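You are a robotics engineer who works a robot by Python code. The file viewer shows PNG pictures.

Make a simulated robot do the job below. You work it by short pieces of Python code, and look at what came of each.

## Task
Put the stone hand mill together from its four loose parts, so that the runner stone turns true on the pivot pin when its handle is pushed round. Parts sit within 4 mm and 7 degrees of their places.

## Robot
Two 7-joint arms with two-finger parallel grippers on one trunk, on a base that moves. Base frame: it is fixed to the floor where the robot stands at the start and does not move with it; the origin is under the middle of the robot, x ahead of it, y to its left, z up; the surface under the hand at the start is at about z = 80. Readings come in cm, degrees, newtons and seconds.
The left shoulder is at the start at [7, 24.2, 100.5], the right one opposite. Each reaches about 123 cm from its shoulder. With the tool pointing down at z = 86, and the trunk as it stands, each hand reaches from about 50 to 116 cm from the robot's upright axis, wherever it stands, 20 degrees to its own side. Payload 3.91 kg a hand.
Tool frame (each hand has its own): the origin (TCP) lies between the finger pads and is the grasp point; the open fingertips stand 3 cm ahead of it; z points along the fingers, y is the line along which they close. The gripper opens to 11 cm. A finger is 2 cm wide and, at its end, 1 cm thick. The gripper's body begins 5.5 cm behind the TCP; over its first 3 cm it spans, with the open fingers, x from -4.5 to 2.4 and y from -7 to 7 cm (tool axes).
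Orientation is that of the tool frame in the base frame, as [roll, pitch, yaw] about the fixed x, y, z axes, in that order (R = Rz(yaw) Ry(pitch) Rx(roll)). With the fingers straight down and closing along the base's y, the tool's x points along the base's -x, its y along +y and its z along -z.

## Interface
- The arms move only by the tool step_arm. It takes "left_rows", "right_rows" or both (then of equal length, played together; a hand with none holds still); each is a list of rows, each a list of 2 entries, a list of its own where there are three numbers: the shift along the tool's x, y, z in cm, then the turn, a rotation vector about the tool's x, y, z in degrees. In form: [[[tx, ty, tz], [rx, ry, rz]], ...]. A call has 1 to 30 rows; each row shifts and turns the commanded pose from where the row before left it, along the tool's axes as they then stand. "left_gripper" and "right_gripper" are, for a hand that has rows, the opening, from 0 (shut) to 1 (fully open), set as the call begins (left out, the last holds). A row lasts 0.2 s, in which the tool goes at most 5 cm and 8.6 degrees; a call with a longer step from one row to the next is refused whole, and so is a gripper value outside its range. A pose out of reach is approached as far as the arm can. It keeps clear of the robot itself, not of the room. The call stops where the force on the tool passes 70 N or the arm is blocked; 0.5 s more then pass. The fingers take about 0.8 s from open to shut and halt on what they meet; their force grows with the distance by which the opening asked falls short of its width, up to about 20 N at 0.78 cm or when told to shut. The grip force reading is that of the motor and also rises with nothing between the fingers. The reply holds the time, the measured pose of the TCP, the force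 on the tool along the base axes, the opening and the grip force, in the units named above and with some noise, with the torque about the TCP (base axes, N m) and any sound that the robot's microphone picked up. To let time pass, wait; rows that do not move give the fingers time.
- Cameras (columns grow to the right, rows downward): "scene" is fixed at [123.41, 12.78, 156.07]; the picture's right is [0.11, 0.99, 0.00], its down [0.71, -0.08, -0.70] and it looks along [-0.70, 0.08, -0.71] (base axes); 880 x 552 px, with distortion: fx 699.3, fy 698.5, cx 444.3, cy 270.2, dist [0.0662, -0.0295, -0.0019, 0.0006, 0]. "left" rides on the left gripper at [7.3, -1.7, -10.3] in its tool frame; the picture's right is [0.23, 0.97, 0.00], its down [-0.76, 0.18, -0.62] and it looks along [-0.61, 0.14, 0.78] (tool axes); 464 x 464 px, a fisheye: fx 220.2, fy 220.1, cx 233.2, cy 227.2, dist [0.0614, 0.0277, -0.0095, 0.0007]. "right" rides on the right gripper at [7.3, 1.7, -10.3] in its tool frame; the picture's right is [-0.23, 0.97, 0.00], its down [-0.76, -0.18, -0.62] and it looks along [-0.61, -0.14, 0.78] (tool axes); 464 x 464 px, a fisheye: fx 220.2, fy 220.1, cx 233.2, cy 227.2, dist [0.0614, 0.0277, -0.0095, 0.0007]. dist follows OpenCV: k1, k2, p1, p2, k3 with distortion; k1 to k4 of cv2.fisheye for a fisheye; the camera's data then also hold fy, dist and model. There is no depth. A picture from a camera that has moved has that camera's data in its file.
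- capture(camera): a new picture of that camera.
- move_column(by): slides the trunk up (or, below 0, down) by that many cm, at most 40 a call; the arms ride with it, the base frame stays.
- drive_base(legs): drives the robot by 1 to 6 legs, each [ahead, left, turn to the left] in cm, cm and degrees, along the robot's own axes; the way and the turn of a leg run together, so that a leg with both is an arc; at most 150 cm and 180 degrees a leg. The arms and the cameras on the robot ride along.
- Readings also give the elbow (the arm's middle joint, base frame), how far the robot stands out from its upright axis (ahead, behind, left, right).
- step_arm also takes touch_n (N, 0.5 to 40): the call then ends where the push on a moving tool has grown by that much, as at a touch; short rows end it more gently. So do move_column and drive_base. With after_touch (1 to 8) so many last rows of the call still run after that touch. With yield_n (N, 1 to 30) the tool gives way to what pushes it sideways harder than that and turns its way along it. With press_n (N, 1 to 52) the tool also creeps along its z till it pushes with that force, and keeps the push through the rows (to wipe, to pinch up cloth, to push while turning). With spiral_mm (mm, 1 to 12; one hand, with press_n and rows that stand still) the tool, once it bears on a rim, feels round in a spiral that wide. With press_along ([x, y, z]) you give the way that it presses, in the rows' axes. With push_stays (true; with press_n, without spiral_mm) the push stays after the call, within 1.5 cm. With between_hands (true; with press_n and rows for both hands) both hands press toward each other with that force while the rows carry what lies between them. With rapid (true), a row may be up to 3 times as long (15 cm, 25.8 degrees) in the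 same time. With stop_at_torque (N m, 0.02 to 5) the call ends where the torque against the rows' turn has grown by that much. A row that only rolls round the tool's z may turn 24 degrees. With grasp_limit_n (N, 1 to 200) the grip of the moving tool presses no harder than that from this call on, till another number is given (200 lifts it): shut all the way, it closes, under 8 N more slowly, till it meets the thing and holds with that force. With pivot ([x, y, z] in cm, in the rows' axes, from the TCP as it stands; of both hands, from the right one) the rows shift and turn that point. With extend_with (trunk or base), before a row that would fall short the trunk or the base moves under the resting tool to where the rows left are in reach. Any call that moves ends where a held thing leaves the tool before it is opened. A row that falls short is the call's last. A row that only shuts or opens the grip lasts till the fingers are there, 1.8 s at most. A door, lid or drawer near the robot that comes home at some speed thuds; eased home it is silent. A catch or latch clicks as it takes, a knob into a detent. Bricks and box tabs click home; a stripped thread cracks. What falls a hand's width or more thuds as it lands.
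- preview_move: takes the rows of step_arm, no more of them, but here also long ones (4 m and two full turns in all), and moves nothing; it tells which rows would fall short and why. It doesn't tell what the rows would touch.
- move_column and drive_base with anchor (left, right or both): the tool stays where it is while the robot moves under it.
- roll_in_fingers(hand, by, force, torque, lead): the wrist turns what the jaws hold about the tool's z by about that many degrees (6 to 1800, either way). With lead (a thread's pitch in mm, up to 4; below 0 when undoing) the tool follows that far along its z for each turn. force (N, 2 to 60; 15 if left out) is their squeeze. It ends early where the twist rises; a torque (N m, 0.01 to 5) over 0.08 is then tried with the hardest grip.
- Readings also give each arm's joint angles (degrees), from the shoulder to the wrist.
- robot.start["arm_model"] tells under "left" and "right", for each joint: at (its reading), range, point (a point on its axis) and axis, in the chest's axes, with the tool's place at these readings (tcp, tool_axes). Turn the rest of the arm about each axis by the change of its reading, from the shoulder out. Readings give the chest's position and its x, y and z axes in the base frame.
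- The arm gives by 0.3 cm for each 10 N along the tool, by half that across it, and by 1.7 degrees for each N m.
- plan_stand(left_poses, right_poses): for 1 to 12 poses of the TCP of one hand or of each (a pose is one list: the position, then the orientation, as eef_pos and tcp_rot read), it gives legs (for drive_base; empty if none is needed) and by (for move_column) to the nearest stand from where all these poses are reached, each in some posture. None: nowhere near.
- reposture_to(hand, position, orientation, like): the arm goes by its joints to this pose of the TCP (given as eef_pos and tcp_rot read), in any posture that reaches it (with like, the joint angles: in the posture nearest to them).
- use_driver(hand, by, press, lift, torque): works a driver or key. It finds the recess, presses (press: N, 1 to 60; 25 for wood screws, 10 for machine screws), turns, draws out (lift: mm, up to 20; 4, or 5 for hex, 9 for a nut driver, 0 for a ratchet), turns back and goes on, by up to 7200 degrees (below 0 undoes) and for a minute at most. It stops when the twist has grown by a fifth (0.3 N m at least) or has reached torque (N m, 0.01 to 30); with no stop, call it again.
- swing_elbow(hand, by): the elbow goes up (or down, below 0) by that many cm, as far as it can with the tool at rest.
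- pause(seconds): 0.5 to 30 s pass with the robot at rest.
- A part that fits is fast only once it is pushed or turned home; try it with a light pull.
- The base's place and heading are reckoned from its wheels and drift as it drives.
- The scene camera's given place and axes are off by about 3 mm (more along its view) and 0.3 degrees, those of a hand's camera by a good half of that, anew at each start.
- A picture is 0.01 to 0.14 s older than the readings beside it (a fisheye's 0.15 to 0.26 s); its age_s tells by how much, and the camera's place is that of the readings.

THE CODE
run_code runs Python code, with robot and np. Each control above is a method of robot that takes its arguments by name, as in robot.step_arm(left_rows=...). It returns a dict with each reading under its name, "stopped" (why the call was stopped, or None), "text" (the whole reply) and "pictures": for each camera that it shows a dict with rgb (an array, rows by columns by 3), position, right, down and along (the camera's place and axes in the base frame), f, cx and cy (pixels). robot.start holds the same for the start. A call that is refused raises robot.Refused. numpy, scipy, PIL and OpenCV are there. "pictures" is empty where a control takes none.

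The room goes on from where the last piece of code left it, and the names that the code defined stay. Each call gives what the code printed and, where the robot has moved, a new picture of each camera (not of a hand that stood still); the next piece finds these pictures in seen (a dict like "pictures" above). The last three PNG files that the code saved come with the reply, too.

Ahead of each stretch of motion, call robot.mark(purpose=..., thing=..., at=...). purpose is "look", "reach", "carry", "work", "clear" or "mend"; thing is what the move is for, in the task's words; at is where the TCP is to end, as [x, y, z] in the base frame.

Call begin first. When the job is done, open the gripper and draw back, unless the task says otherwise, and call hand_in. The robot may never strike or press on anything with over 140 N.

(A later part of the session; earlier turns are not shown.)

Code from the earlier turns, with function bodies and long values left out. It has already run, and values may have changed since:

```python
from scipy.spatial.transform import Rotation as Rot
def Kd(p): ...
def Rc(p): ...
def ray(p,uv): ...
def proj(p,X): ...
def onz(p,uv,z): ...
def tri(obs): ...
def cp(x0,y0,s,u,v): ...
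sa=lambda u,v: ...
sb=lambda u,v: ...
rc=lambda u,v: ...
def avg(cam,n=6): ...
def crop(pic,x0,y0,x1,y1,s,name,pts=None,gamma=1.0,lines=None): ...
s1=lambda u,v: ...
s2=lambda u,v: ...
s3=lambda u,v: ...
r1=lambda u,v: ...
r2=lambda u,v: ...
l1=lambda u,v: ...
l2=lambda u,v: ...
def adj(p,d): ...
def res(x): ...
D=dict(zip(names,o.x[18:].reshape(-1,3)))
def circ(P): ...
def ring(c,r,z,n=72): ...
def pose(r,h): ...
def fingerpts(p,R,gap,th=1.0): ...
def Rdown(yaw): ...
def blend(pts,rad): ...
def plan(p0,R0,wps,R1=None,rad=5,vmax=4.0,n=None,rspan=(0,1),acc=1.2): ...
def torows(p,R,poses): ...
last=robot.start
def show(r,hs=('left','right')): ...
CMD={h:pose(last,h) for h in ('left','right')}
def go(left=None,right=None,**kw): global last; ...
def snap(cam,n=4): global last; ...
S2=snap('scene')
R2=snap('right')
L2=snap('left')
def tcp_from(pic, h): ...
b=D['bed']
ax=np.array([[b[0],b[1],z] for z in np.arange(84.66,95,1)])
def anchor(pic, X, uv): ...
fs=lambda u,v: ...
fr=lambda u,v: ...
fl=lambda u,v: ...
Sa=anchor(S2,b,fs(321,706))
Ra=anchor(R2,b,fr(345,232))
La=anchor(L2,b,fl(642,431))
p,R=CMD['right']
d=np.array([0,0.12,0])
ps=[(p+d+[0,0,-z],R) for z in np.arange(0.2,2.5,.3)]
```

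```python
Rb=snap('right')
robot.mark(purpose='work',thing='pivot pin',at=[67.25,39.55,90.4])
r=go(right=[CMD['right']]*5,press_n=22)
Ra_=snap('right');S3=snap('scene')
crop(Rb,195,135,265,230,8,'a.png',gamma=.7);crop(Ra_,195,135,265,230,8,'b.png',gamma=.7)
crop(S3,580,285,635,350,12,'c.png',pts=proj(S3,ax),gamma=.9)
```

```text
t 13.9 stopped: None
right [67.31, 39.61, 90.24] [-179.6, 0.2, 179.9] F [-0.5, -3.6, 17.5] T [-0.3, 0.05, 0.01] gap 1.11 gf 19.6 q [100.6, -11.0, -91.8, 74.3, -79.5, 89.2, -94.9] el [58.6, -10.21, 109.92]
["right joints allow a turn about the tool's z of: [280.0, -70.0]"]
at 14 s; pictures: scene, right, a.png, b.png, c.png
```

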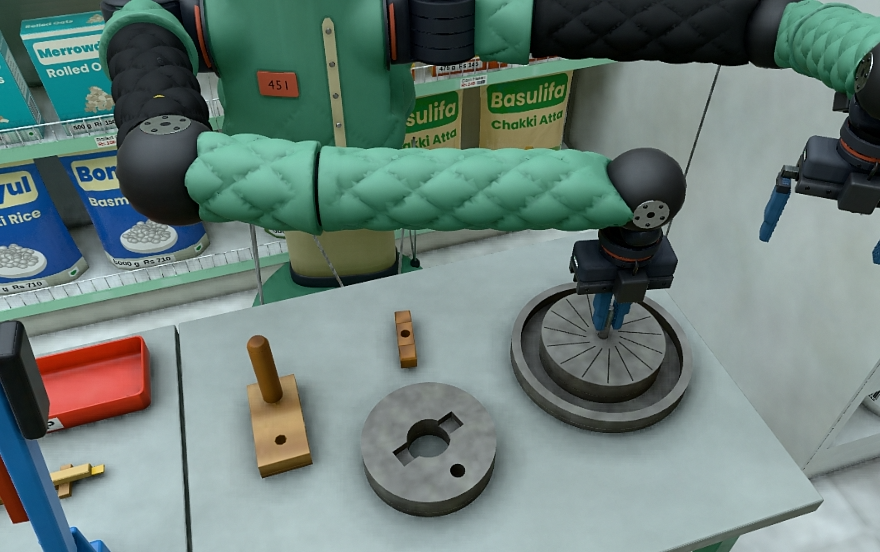

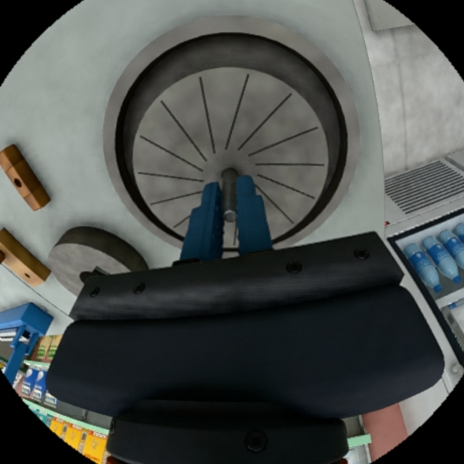

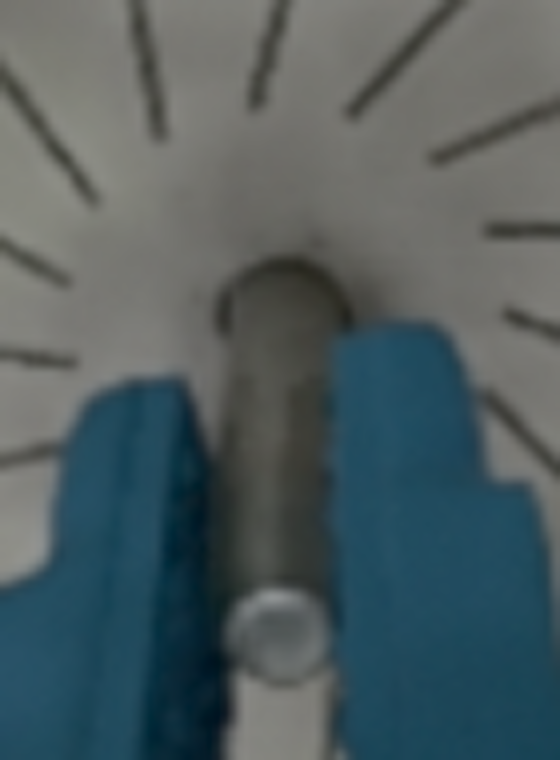

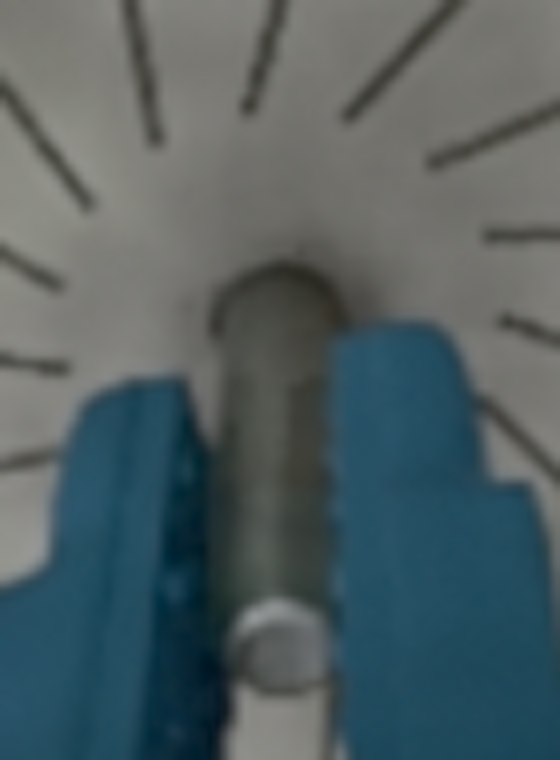

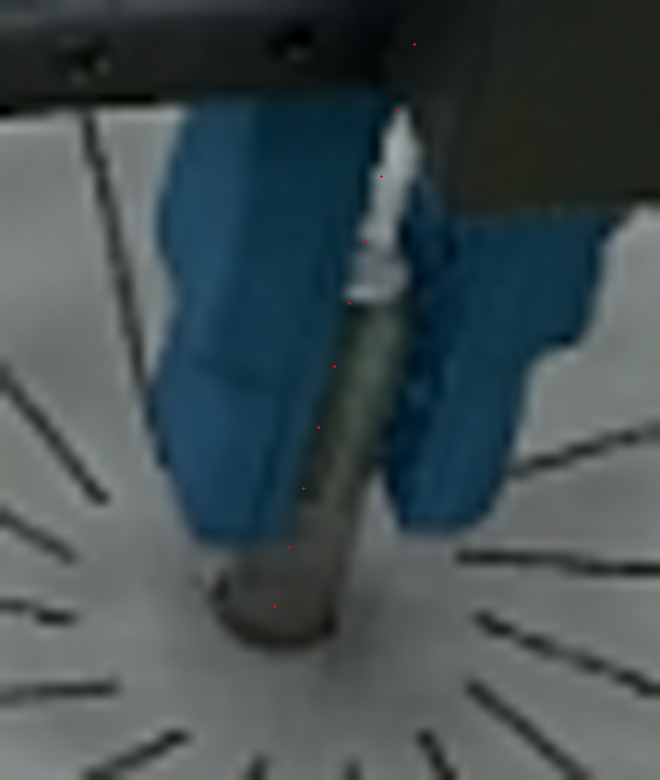

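```python
rc0=np.array([79.22,15.42]); phi=62.
u=np.array([np.cos(np.radians(phi)),np.sin(np.radians(phi))])
g=rc0+5.22*u; print(g)
robot.mark(purpose='clear',thing='pivot pin',at=[67.25,39.55,97])
r=go(right=[CMD['right']],right_gripper=0.42)
CMD['right']=pose(last,'right')
p=CMD['right'][0]
pr_=plan(*CMD['right'],[(p[0],p[1],99.5),(70.7,-7,101)],Rdown(0),rad=[5],acc=1.2)
pl_=[CMD['left']]*4+plan(*CMD['left'],[(g[0],g[1],98),(g[0],g[1],88.3)],Rdown(phi-90),rad=[7],acc=1.0)
n=max(len(pr_),len(pl_)); pr_+= [pr_[-1]]*(n-len(pr_)); pl_+=[pl_[-1]]*(n-len(pl_))
print(n,min(np.linalg.norm((a[0]-b_[0])[:2]) for a,b_ in zip(pr_,pl_)))
pv=robot.preview_move(left_rows=torows(*CMD['left'],pl_),right_rows=torows(*CMD['right'],pr_))['text'];print(pv)
if 'every row' in pv:
    robot.mark(purpose='reach',thing='runner stone',at=[g[0],g[1],88.3])
    r=go(left=pl_,right=pr_,left_gripper=7.4/11)
```

```text
[81.67 20.03]
t 15.6 stopped: None
right [67.33, 39.62, 90.45] [-179.2, -0.4, 179.8] F [0.8, 0.5, -0.4] T [-0.02, -0.01, 0.01] gap 4.64 gf 0.2 q [100.7, -11.0, -91.7, 74.3, -79.1, 89.7, -94.8] el [58.58, -10.31, 110.4]
["right joints allow a turn about the tool's z of: [280.0, -70.0]"]
21 23.389598115401643
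every row is in reach
t 20.7 stopped: None
left [81.81, 19.99, 88.34] [-179.9, -0.1, 152.0] F [0.3, 0.2, 0.7] T [-0.01, -0.01, -0.01] gap 7.42 gf 0.0 q [89.0, 42.5, -80.6, 97.4, 89.9, -98.5, 26.8] el [49.6, 58.12, 100.68]
right [70.9, -6.97, 99.6] [179.2, 0.4, -179.8] F [-0.6, -0.3, 0.1] T [0.0, 0.0, 0.01] gap 4.64 gf 0.0 q [103.9, 36.4, -86.7, 107.8, -76.4, 96.4, -107.5] el [51.54, -53.39, 112.22]
["left joints allow a turn about the tool's z of: [190.0, -140.0]", "right joints allow a turn about the tool's z of: [300.0, -60.0]"]
at 21 s; pictures: scene, right, left
```

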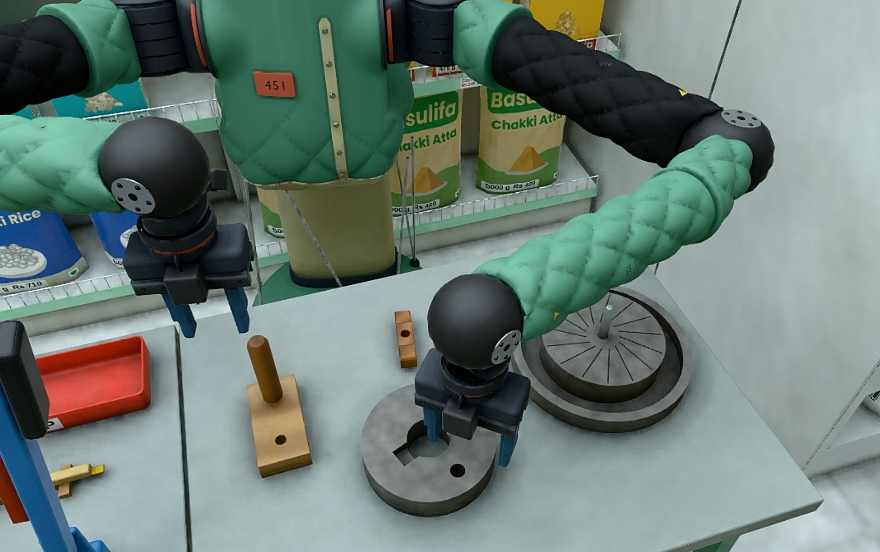

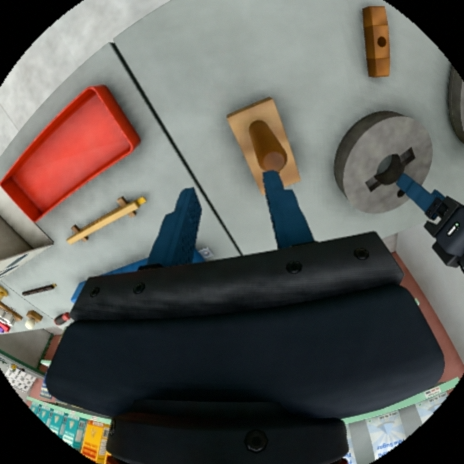

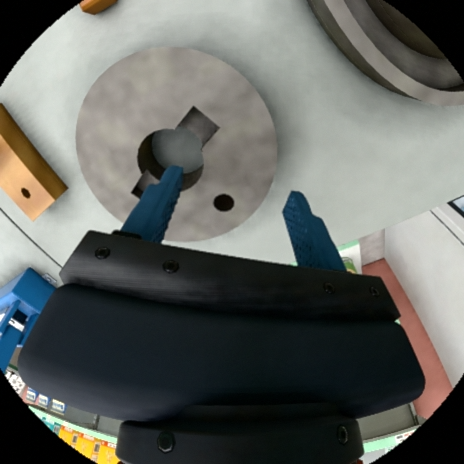

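```python
S4=snap('scene');R4=snap('right');L4=snap('left')
p,R=tcp_from(L4,'left');print(p,Rot.from_matrix(R).as_euler('xyz',degrees=True))
CMD['right']=tcp_from(R4,'right'); print(CMD['right'][0])
pts=np.r_[ring(rc0,8.05,83.3),ring(rc0,2.58,83.3,36),ring(rc0,2.58,79.8,36),[D[k] for k in ['hh','n1','n2','n3','n4']],fingerpts(p,R,7.42)]
crop(L4,60,30,340,280,4,'a.png',pts=proj(L4,pts),gamma=.8)
crop(S4,350,370,540,530,5,'b.png',pts=proj(S4,pts),gamma=.8)
crop(S4,580,285,635,350,12,'c.png',pts=proj(S4,ax),gamma=.9)
```

```text
[81.98 19.9  88.34] [-180.   -0.  152.]
[70.75 -6.77 99.46]
at 21 s; pictures: a.png, b.png, c.png
```

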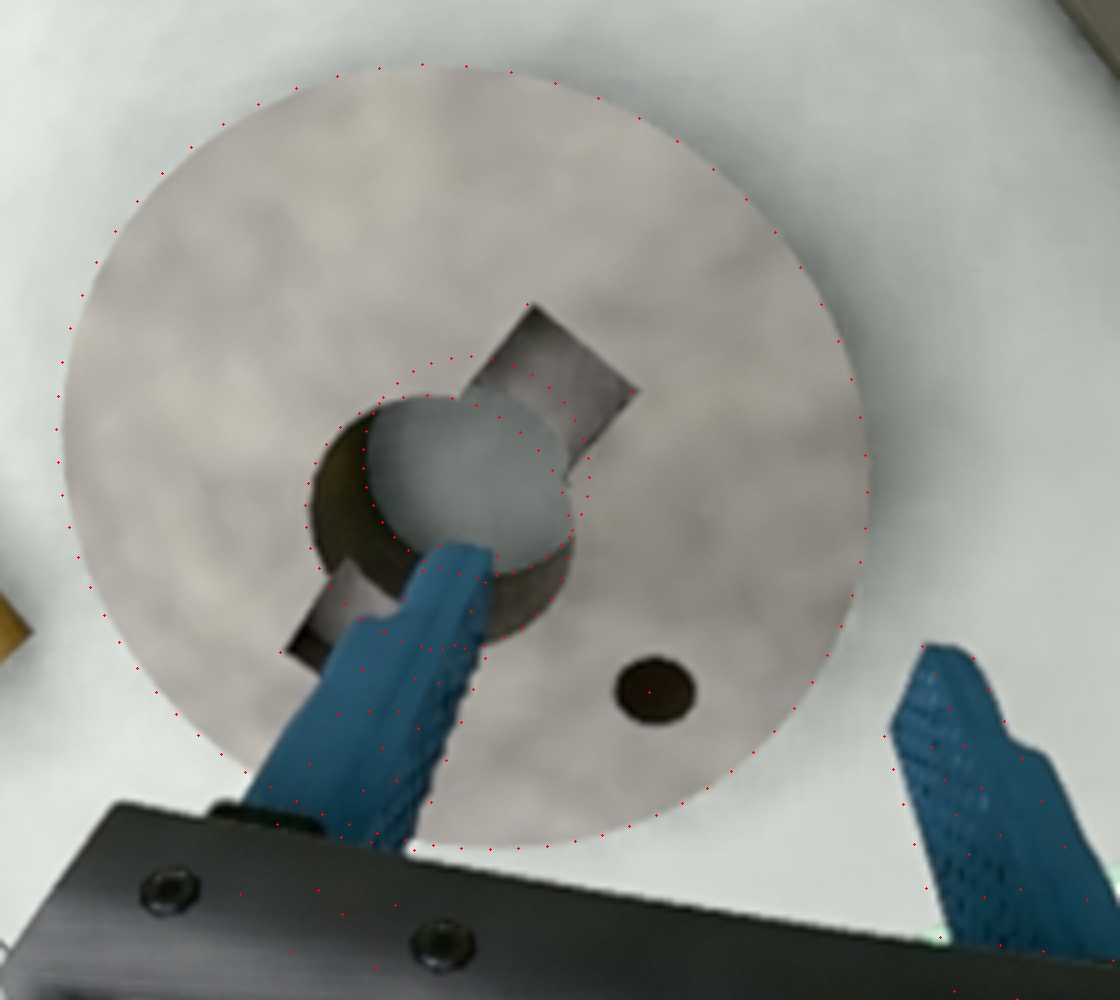

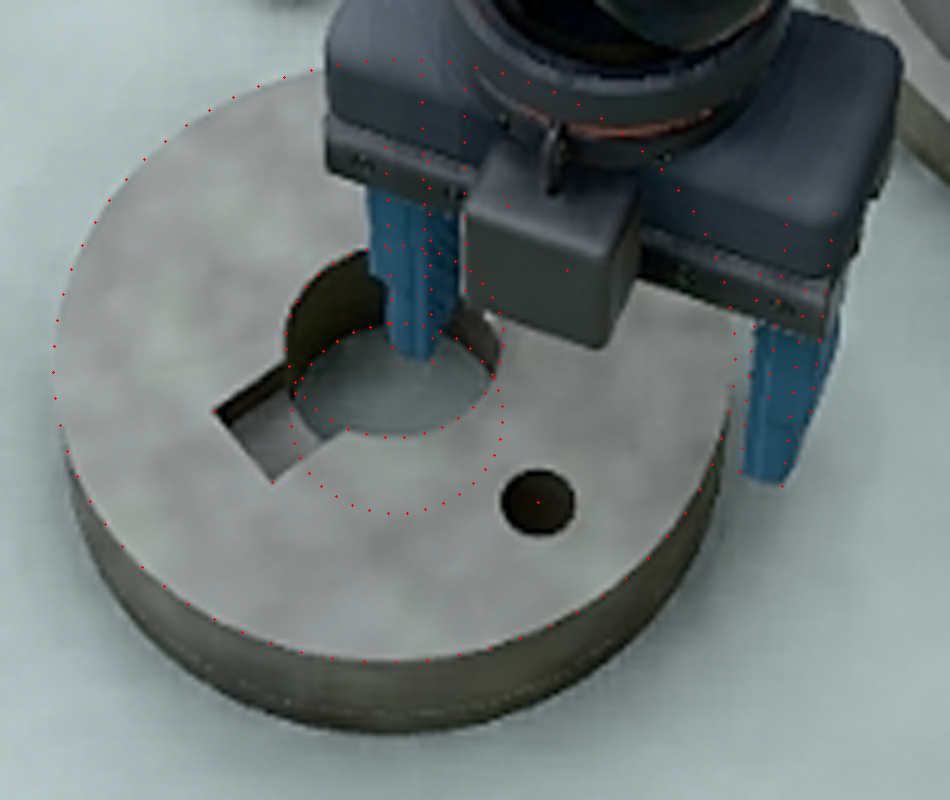

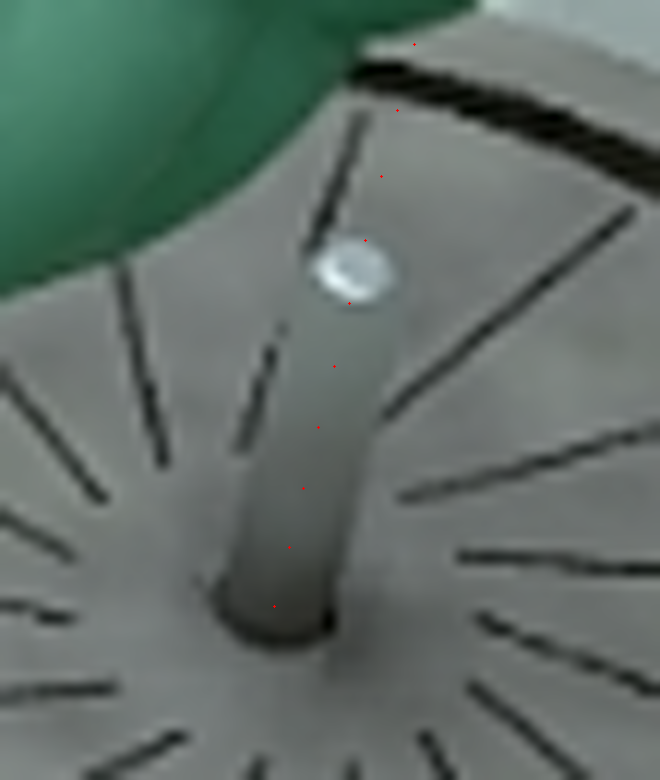

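```python
CMD['left']=(np.array([81.9,19.95,88.34]),Rdown(phi-90))
robot.mark(purpose='reach',thing='runner stone',at=[81.7,20.1,83.1])
r=go(left=plan(*CMD['left'],[(81.7,20.1,86.6),(81.7,20.1,83.12)],rad=1,vmax=1.6))
r=go(left=[CMD['left']],left_gripper=0)
L5=snap('left');print(tcp_from(L5,'left')[0])
```

```text
t 22.2 stopped: None
left [81.53, 20.0, 83.21] [-179.9, -0.1, 152.0] F [-0.5, -0.1, -0.2] T [0.03, 0.02, 0.03] gap 7.42 gf 0.1 q [85.6, 43.1, -81.4, 98.4, 87.1, -95.7, 27.0] el [49.04, 58.78, 98.13]
["left joints allow a turn about the tool's z of: [190.0, -140.0]"]
t 23.2 stopped: None
left [81.55, 19.99, 83.21] [180.0, -0.1, 152.5] F [0.7, 1.0, -0.5] T [-0.01, 0.05, 0.17] gap 5.61 gf 19.6 q [85.5, 43.0, -81.4, 98.4, 87.1, -95.7, 27.5] el [49.19, 58.41, 98.02]
["left joints allow a turn about the tool's z of: [190.0, -140.0]"]
[81.62 19.98 83.15]
at 23 s; pictures: scene, left
```

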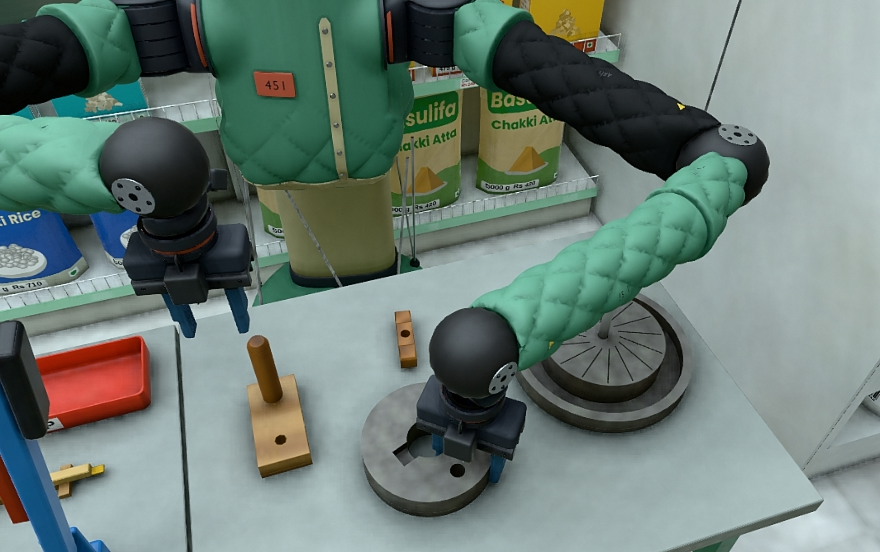

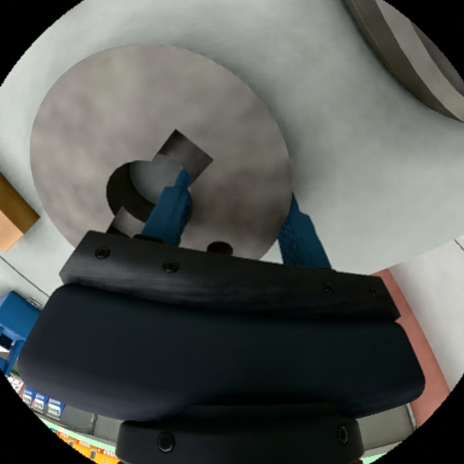

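```python
p,R=CMD['left']
robot.mark(purpose='carry',thing='runner stone',at=[81.7,20.1,85.6])
r=go(left=[(p+[0,0,z],R) for z in (.25,.7,1.3,1.9,2.3,2.5)])
L6=snap('left');S6=snap('scene');R6=snap('right')
print(tcp_from(L6,'left')[0])
crop(L5,20,30,340,280,3,'a.png',gamma=.8);crop(L6,20,30,340,280,3,'b.png',gamma=.8)
crop(S6,350,350,540,530,5,'c.png',gamma=.8)
```

```text
t 25.7 stopped: None
left [81.54, 20.12, 85.71] [-180.0, 0.1, 152.3] F [-0.2, 0.8, -13.5] T [0.48, -0.2, -0.02] gap 5.98 gf 19.9 q [87.7, 43.1, -81.4, 98.5, 88.8, -96.8, 27.5] el [48.99, 58.47, 99.78]
["left joints allow a turn about the tool's z of: [190.0, -140.0]"]
[81.77 20.2  85.67]
at 26 s; pictures: scene, left, a.png, b.png, c.png
```

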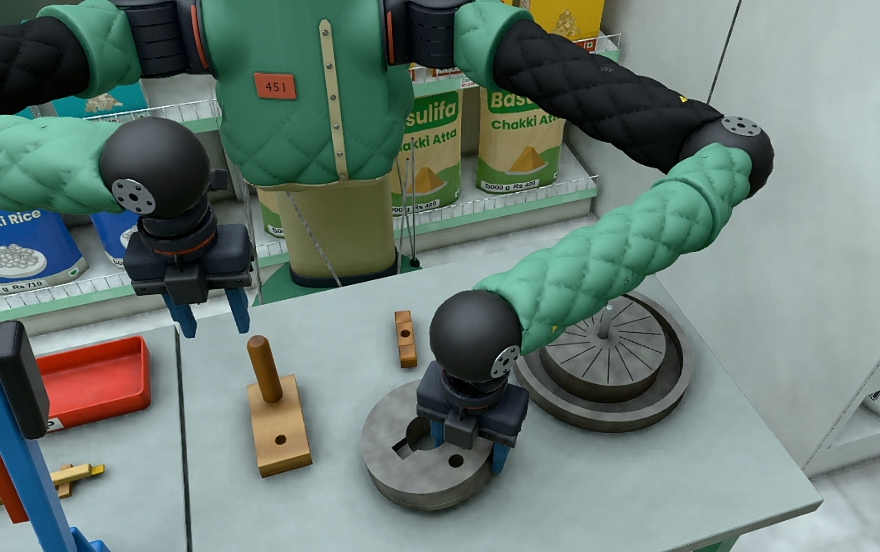

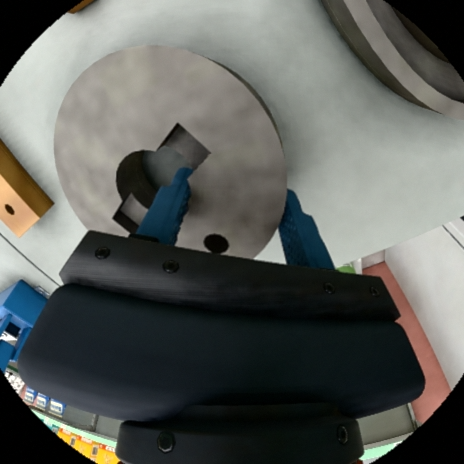

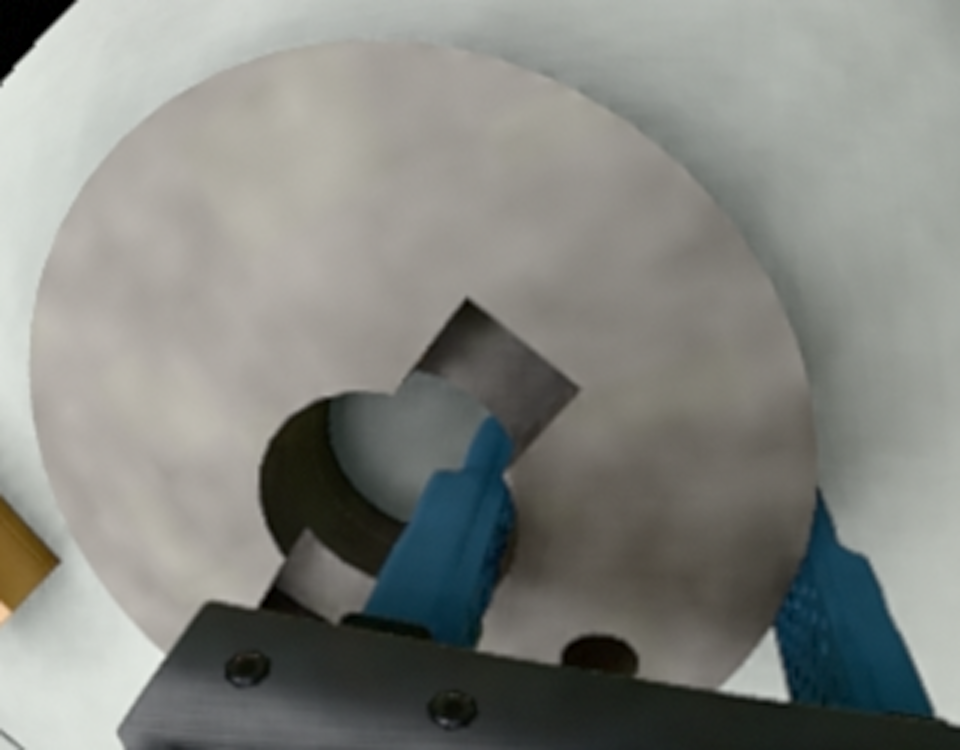

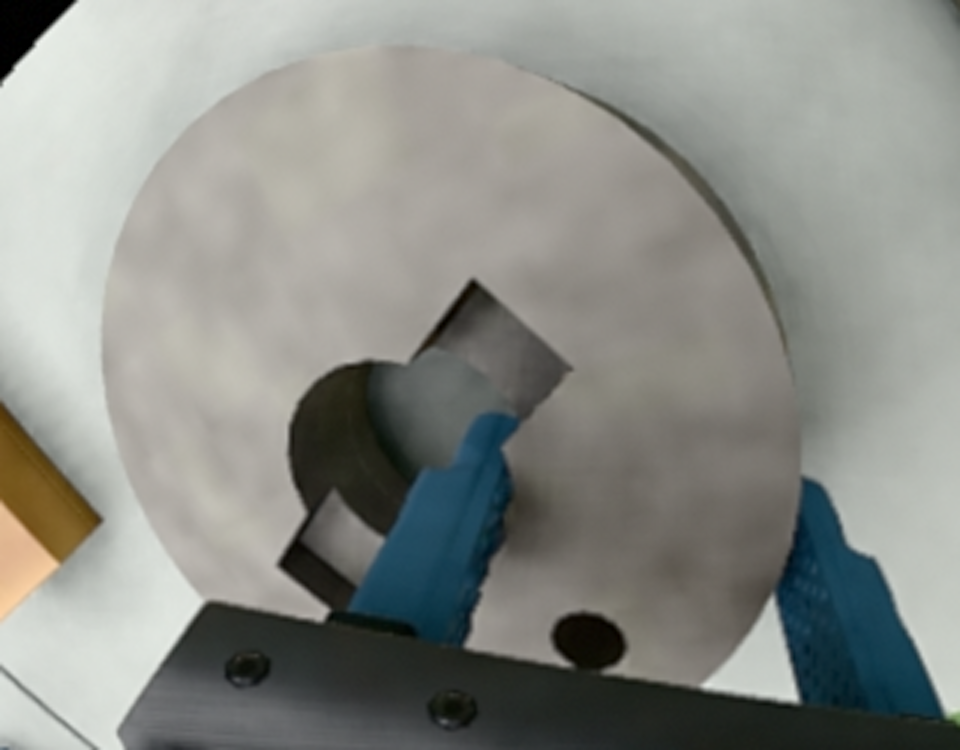

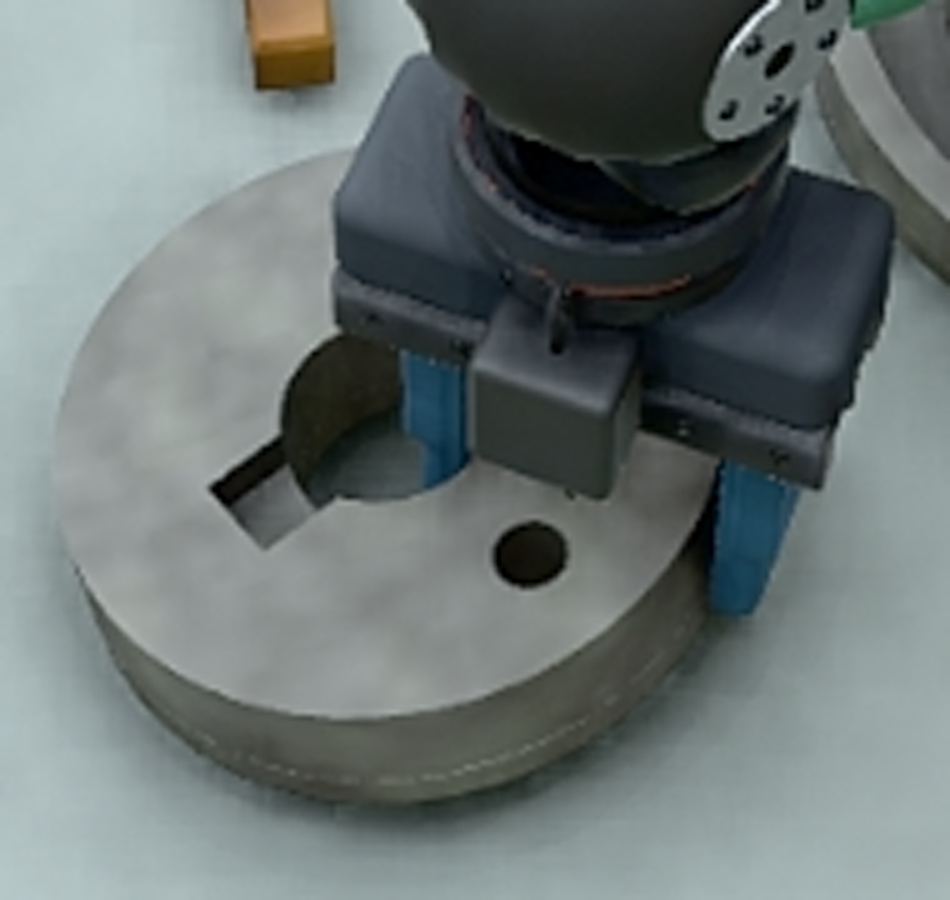

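```python
CMD['right']=tcp_from(R6,'right');print(CMD['right'][0])
u3=np.r_[u,0]; c3=np.r_[rc0,83.15]
tR=c3-10.3*u3
pr_=plan(*CMD['right'],[(tR[0],tR[1],99.5),tR],Rdown(phi-90),rad=[5],vmax=3.2,acc=.9,rspan=(0,.6))
p,R=CMD['left']
pl_=[(p-[0,0,z],R) for z in (.2,.6,1.1,1.6,2.0,2.3,2.45)]
n=len(pr_);pl_+=[pl_[-1]]*(n-len(pl_))
print(n,tR,robot.preview_move(left_rows=torows(*CMD['left'],pl_),right_rows=torows(*CMD['right'],pr_))['text'])
mv=np.r_[D['bed'][:2]-rc0,0]
ex=[np.array([0,0,0]),np.array([0,0,12]),mv+[0,0,12],mv+[0,0,4.9]]
a=[pl_[-1]]*2+[(pl_[-1][0]+e,R) for e in ex]
b_=[((tR[0],tR[1],99.5),Rdown(phi-90)),(tR,Rdown(phi-90))]+[(tR+1.3*u3+e,Rdown(phi-90)) for e in ex]
b_=[(np.array(x),y) for x,y in b_]
print(robot.preview_move(left_rows=torows(*CMD['left'],a),right_rows=torows(*CMD['right'],b_))['text'])
```

```text
[70.77 -6.74 99.46]
13 [74.38  6.33 83.15] every row is in reach
every row is in reach
at 26 s; pictures: scene
```

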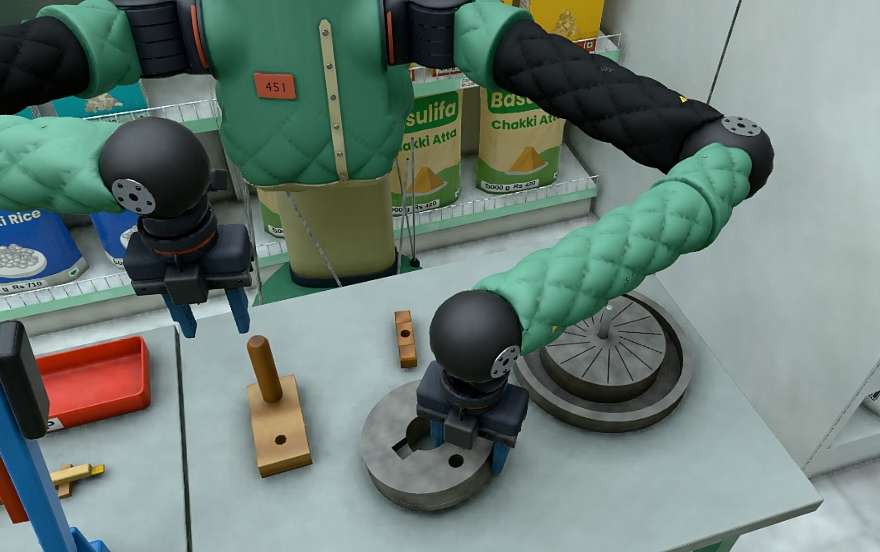

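```python
tR[2]=83.3
pr_=plan(*CMD['right'],[(tR[0],tR[1],99.5),tR],Rdown(phi-90),rad=[5],vmax=3.2,acc=.9,rspan=(0,.6))
robot.mark(purpose='mend',thing='runner stone',at=list(tR))
r=go(left=pl_,right=pr_,right_gripper=0)
L7=snap('left');S7=snap('scene');R7=snap('right')
print(tcp_from(L7,'left')[0],tcp_from(R7,'right')[0])
pts=np.r_[ring(rc0,8.05,83.3),ring(rc0,2.58,83.3,36),[D[k] for k in ['hh','n1','n2','n3','n4']]]
crop(L7,0,30,320,280,3,'a.png',gamma=.8,pts=proj(L7,pts));crop(R7,150,50,464,290,3,'b.png',gamma=.8,pts=proj(R7,pts))
crop(S7,320,350,540,530,5,'c.png',gamma=.8,pts=proj(S7,pts))
```

```text
t 28.7 stopped: None
left [81.66, 20.06, 84.27] [-179.5, 0.3, 152.5] F [-3.3, -0.3, 11.3] T [0.36, -0.14, 0.16] gap 5.56 gf 18.5 q [86.5, 43.0, -81.4, 98.0, 88.1, -95.8, 27.3] el [49.22, 58.48, 98.79]
right [74.5, 5.98, 83.56] [179.9, -0.2, 152.4] F [1.5, -0.2, 0.2] T [0.02, 0.01, 0.02] gap 0.01 gf 14.5 q [96.6, 22.8, -95.3, 99.5, -84.8, 85.9, -76.1] el [58.24, -41.63, 106.12]
["left joints allow a turn about the tool's z of: [190.0, -140.0]", "right joints allow a turn about the tool's z of: [250.0, -90.0]"]
[81.83 20.07 84.14] [74.38  6.14 83.54]
at 29 s; pictures: scene, right, left, a.png, b.png, c.png
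```

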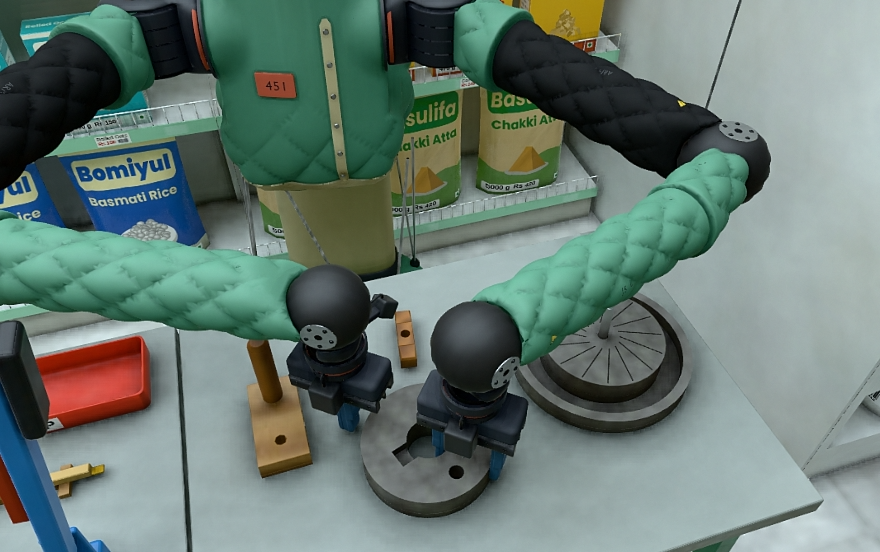

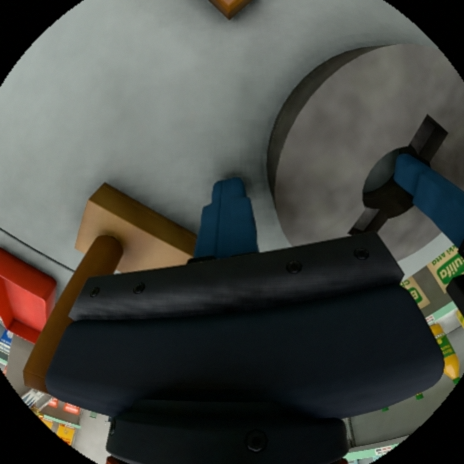

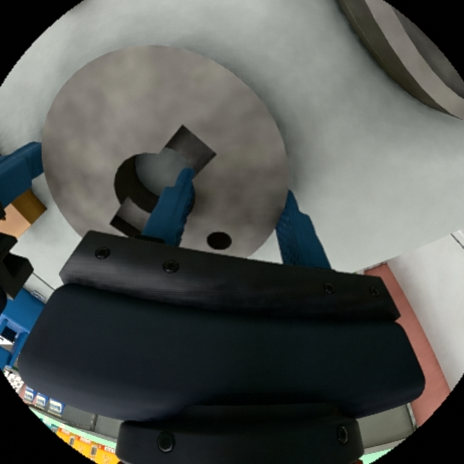

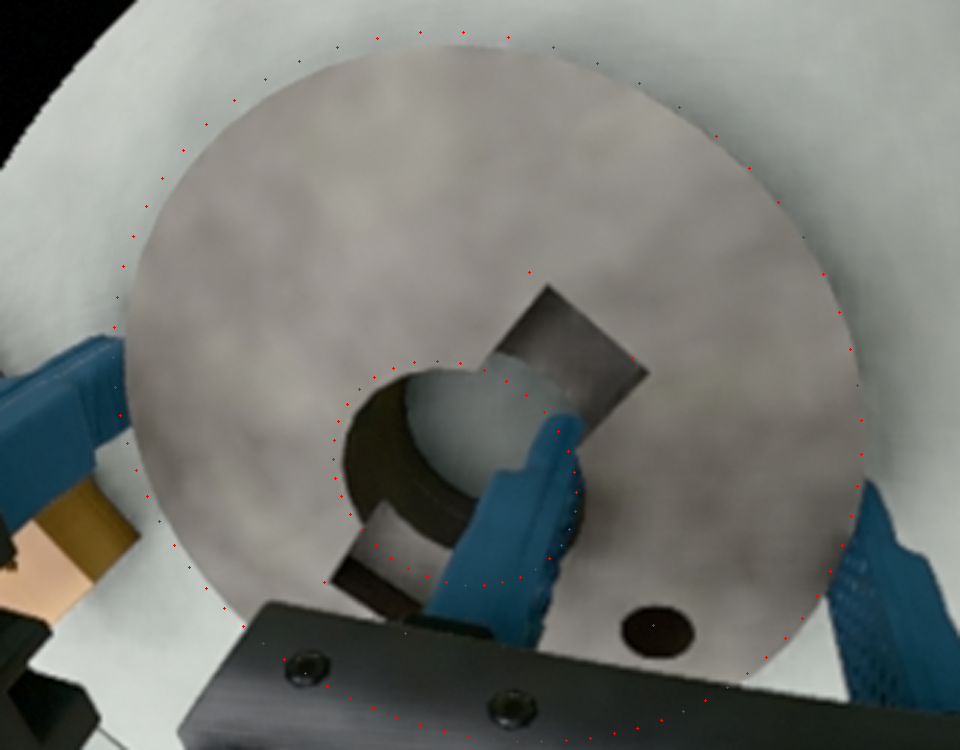

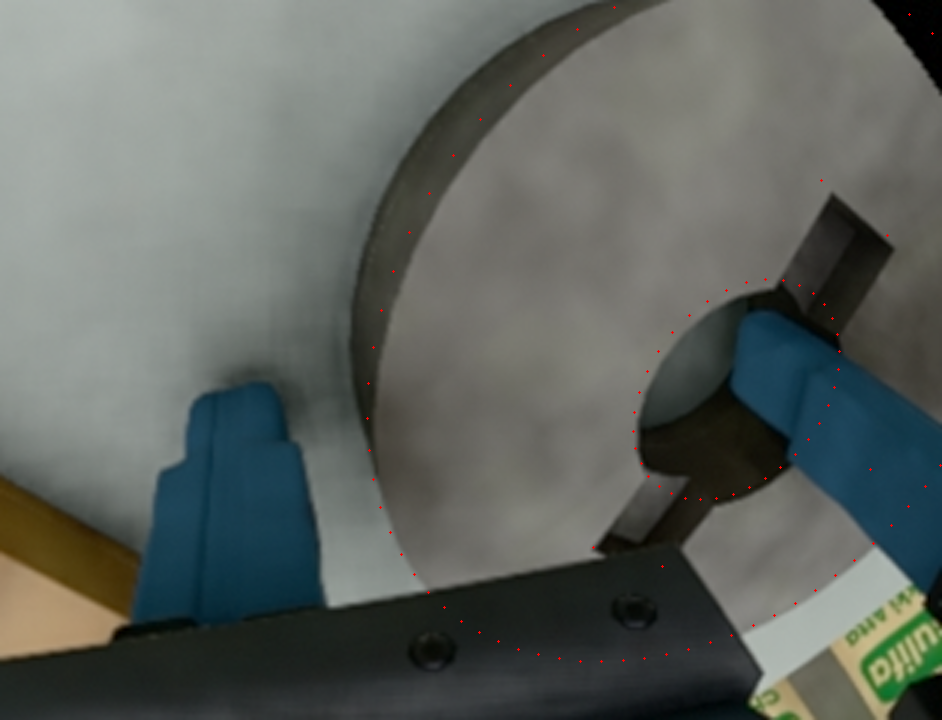

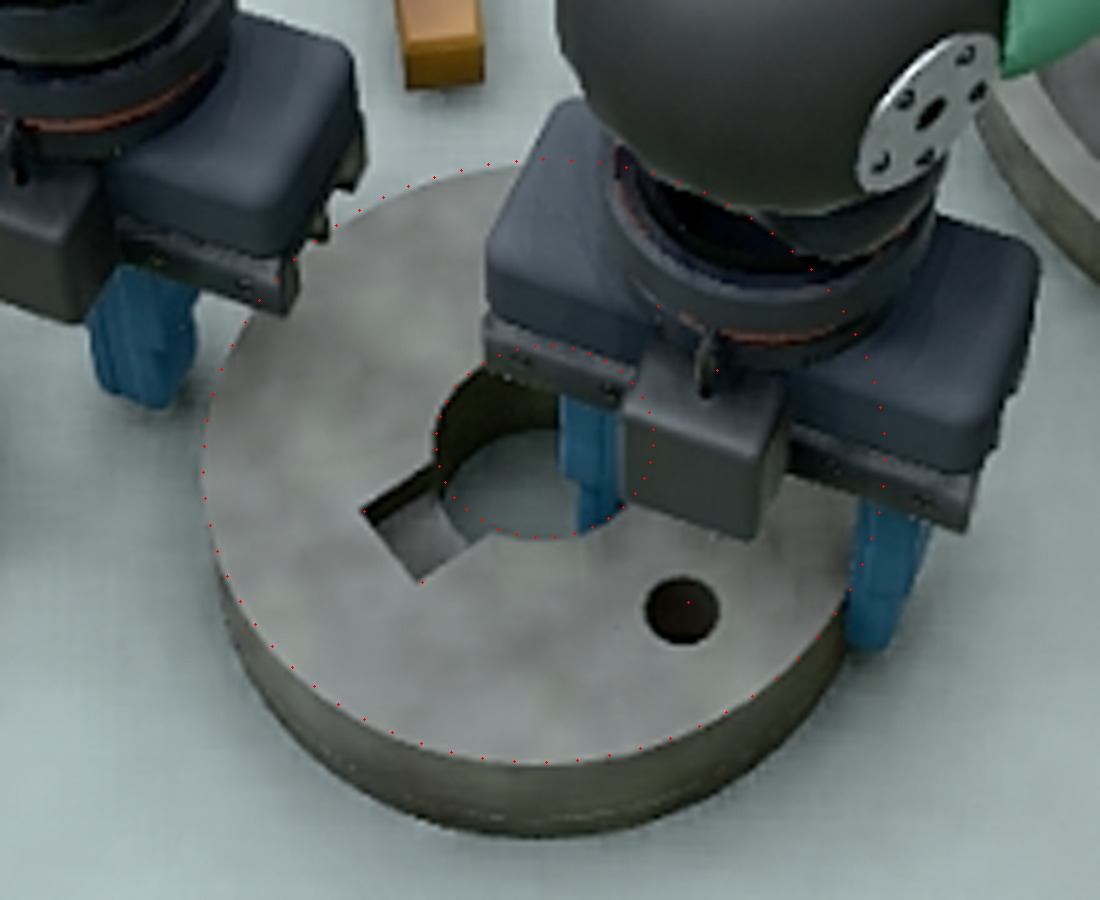

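```python
robot.mark(purpose='mend',thing='runner stone',at=[81.75,20.1,83.2])
p,R=CMD['left']; q,Q=CMD['right']
r=go(left=[(p+[0,0,.2],R)]*3,right=[(q+np.array([.4,.55,-.2])*f,Q) for f in (.4,.8,1)],left_gripper=6.4/11)
L8=snap('left',2);R8=snap('right',2);print(tcp_from(L8,'left')[0],tcp_from(R8,'right')[0])
```

```text
t 29.8 stopped: None
left [81.57, 20.01, 83.35] [-180.0, 0.1, 151.9] F [0.1, 0.3, -0.1] T [-0.02, 0.0, 0.02] gap 6.37 gf 0.1 q [86.1, 43.0, -81.8, 98.4, 87.5, -95.5, 27.1] el [49.04, 58.48, 98.32]
right [74.76, 6.56, 83.45] [179.9, -0.3, 152.4] F [0.4, -0.5, -0.4] T [0.02, 0.0, 0.0] gap 0.01 gf 14.4 q [96.5, 22.2, -95.3, 98.9, -84.9, 85.9, -76.1] el [57.92, -41.42, 105.93]
["left joints allow a turn about the tool's z of: [190.0, -140.0]", "right joints allow a turn about the tool's z of: [250.0, -90.0]"]
[81.73 20.01 83.28] [74.65  6.6  83.31]
at 30 s; pictures: scene, right, left
```

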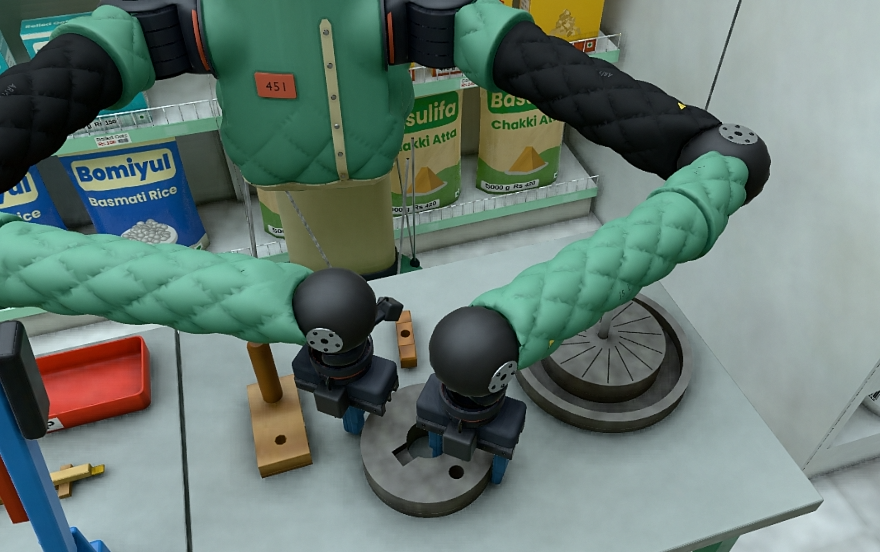

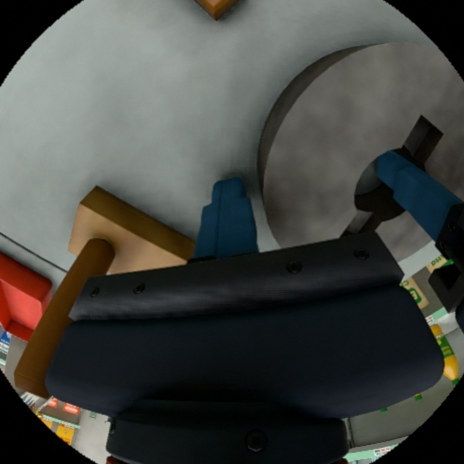

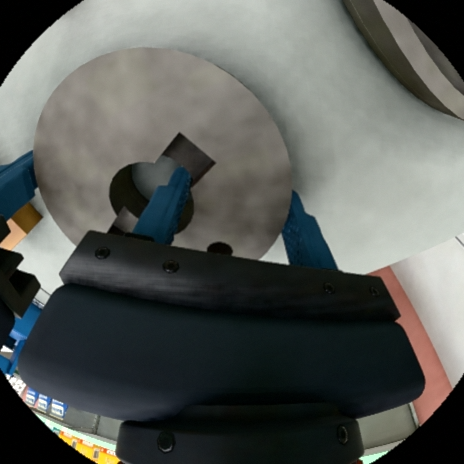

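```python
robot.mark(purpose='reach',thing='runner stone',at=[81.75,20.05,83.2])
p,R=CMD['left']; q,Q=CMD['right']
r=go(left=[(p+[0,0.03,-.1],R)]*4,right=[(q+np.array([.24,.3,-.1])*f,Q) for f in (.4,.8,1,1)],left_gripper=0)
Z=[[[0,0,0],[0,0,0]]]
r=robot.step_arm(left_rows=Z*8,right_rows=Z*8,press_n=24,between_hands=True,pivot=[0,9.5,0]);last=r;show(r)
```

```text
t 30.9 stopped: None
left [81.53, 19.89, 83.1] [179.9, 0.1, 152.5] F [1.0, -0.3, -0.3] T [0.02, 0.06, 0.09] gap 5.54 gf 20.3 q [86.1, 43.0, -81.8, 98.5, 87.4, -95.5, 27.5] el [48.86, 58.41, 98.41]
right [74.89, 6.81, 83.14] [179.9, -0.3, 152.4] F [0.0, 0.5, -1.1] T [0.02, 0.01, 0.02] gap 0.01 gf 14.7 q [96.3, 21.8, -95.3, 98.3, -85.1, 85.8, -76.3] el [58.34, -41.0, 105.94]
["left joints allow a turn about the tool's z of: [190.0, -140.0]", "right joints allow a turn about the tool's z of: [250.0, -90.0]"]
t 32.7 stopped: None
left [81.38, 19.81, 83.29] [179.9, 0.0, 152.8] F [15.7, 21.3, -0.4] T [0.03, 0.04, 0.13] gap 5.54 gf 19.6 q [86.0, 42.9, -81.7, 98.6, 87.2, -95.7, 28.0] el [49.05, 58.57, 98.19]
right [75.2, 6.93, 83.05] [-180.0, -0.3, 152.8] F [-13.8, -20.9, 0.5] T [0.07, -0.01, 0.33] gap 0.01 gf 14.5 q [96.2, 21.5, -95.3, 97.9, -85.1, 85.9, -76.9] el [58.28, -40.56, 105.62]
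["left joints allow a turn about the tool's z of: [190.0, -140.0]", "right joints allow a turn about the tool's z of: [250.0, -90.0]"]
at 33 s; pictures: scene, right, left
```

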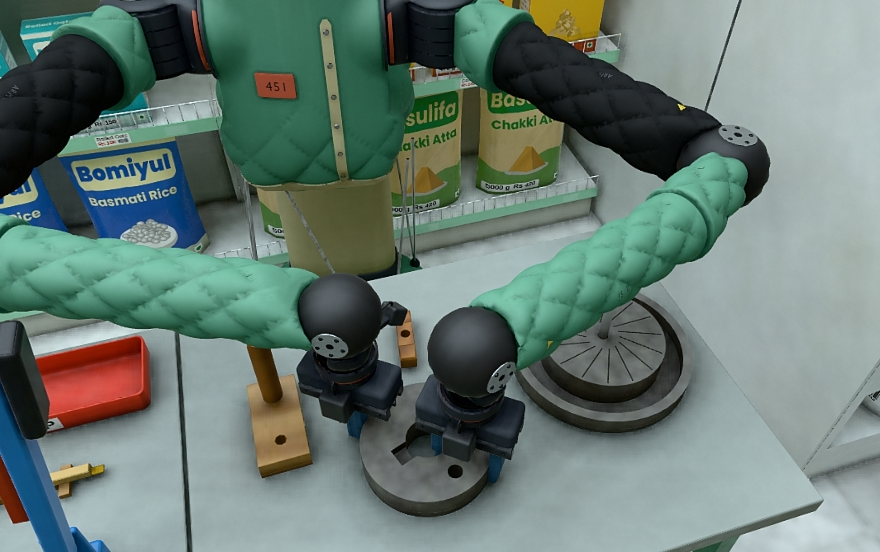

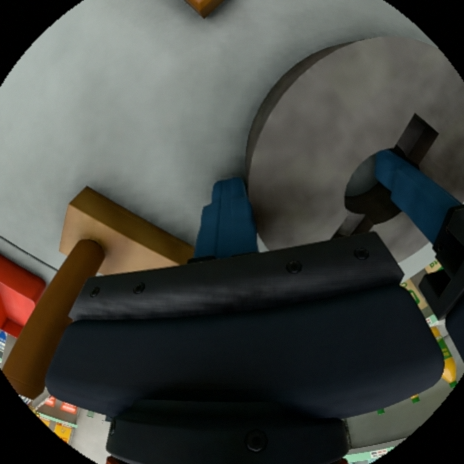

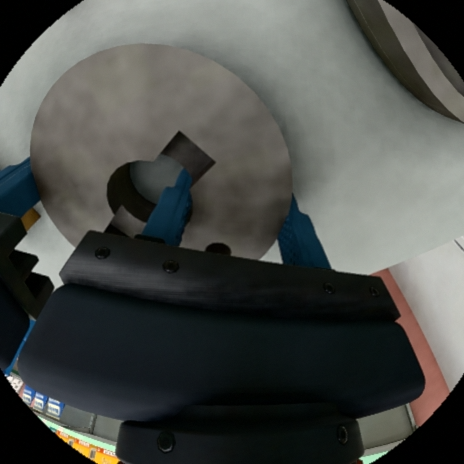

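```python
def both(deltas,press=24,**kw):
    global last
    a={}
    for h in ('left','right'):
        R=Rdown(-27.8); prev=np.zeros(3); rows=[]
        for d in deltas:
            rows.append([[float(x) for x in R.T@(np.array(d)-prev)],[0,0,0]]); prev=np.array(d)
        a[h+'_rows']=rows
    if press: kw.update(press_n=press,between_hands=True,pivot=[0,9.5,0])
    r=robot.step_arm(**a,**kw); last=r; show(r); return r
L9=snap('left');R9=snap('right')
robot.mark(purpose='carry',thing='runner stone',at=[81.5,19.9,85.7])
r=both([(0,0,z) for z in (.25,.7,1.3,1.9,2.3,2.5)])
L10=snap('left');R10=snap('right');S10=snap('scene')
crop(L9,0,30,320,280,3,'a.png',gamma=.8);crop(L10,0,30,320,280,3,'b.png',gamma=.8)
crop(S10,320,350,540,530,5,'c.png',gamma=.8)
```

```text
t 34.3 stopped: None
left [81.43, 19.83, 85.38] [-179.7, -0.1, 152.8] F [12.9, 20.4, -8.7] T [-0.15, 0.03, 0.15] gap 5.54 gf 19.5 q [87.0, 42.9, -80.7, 98.6, 88.5, -97.2, 28.2] el [49.08, 58.24, 99.3]
right [75.26, 7.08, 85.36] [-179.7, -0.3, 152.8] F [-14.8, -20.9, -7.5] T [-0.07, 0.0, 0.31] gap 0.01 gf 14.6 q [97.4, 21.6, -94.4, 97.9, -83.8, 87.4, -76.9] el [58.36, -40.65, 106.98]
["left joints allow a turn about the tool's z of: [190.0, -140.0]", "right joints allow a turn about the tool's z of: [250.0, -90.0]"]
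at 34 s; pictures: scene, right, left, a.png, b.png, c.png
```

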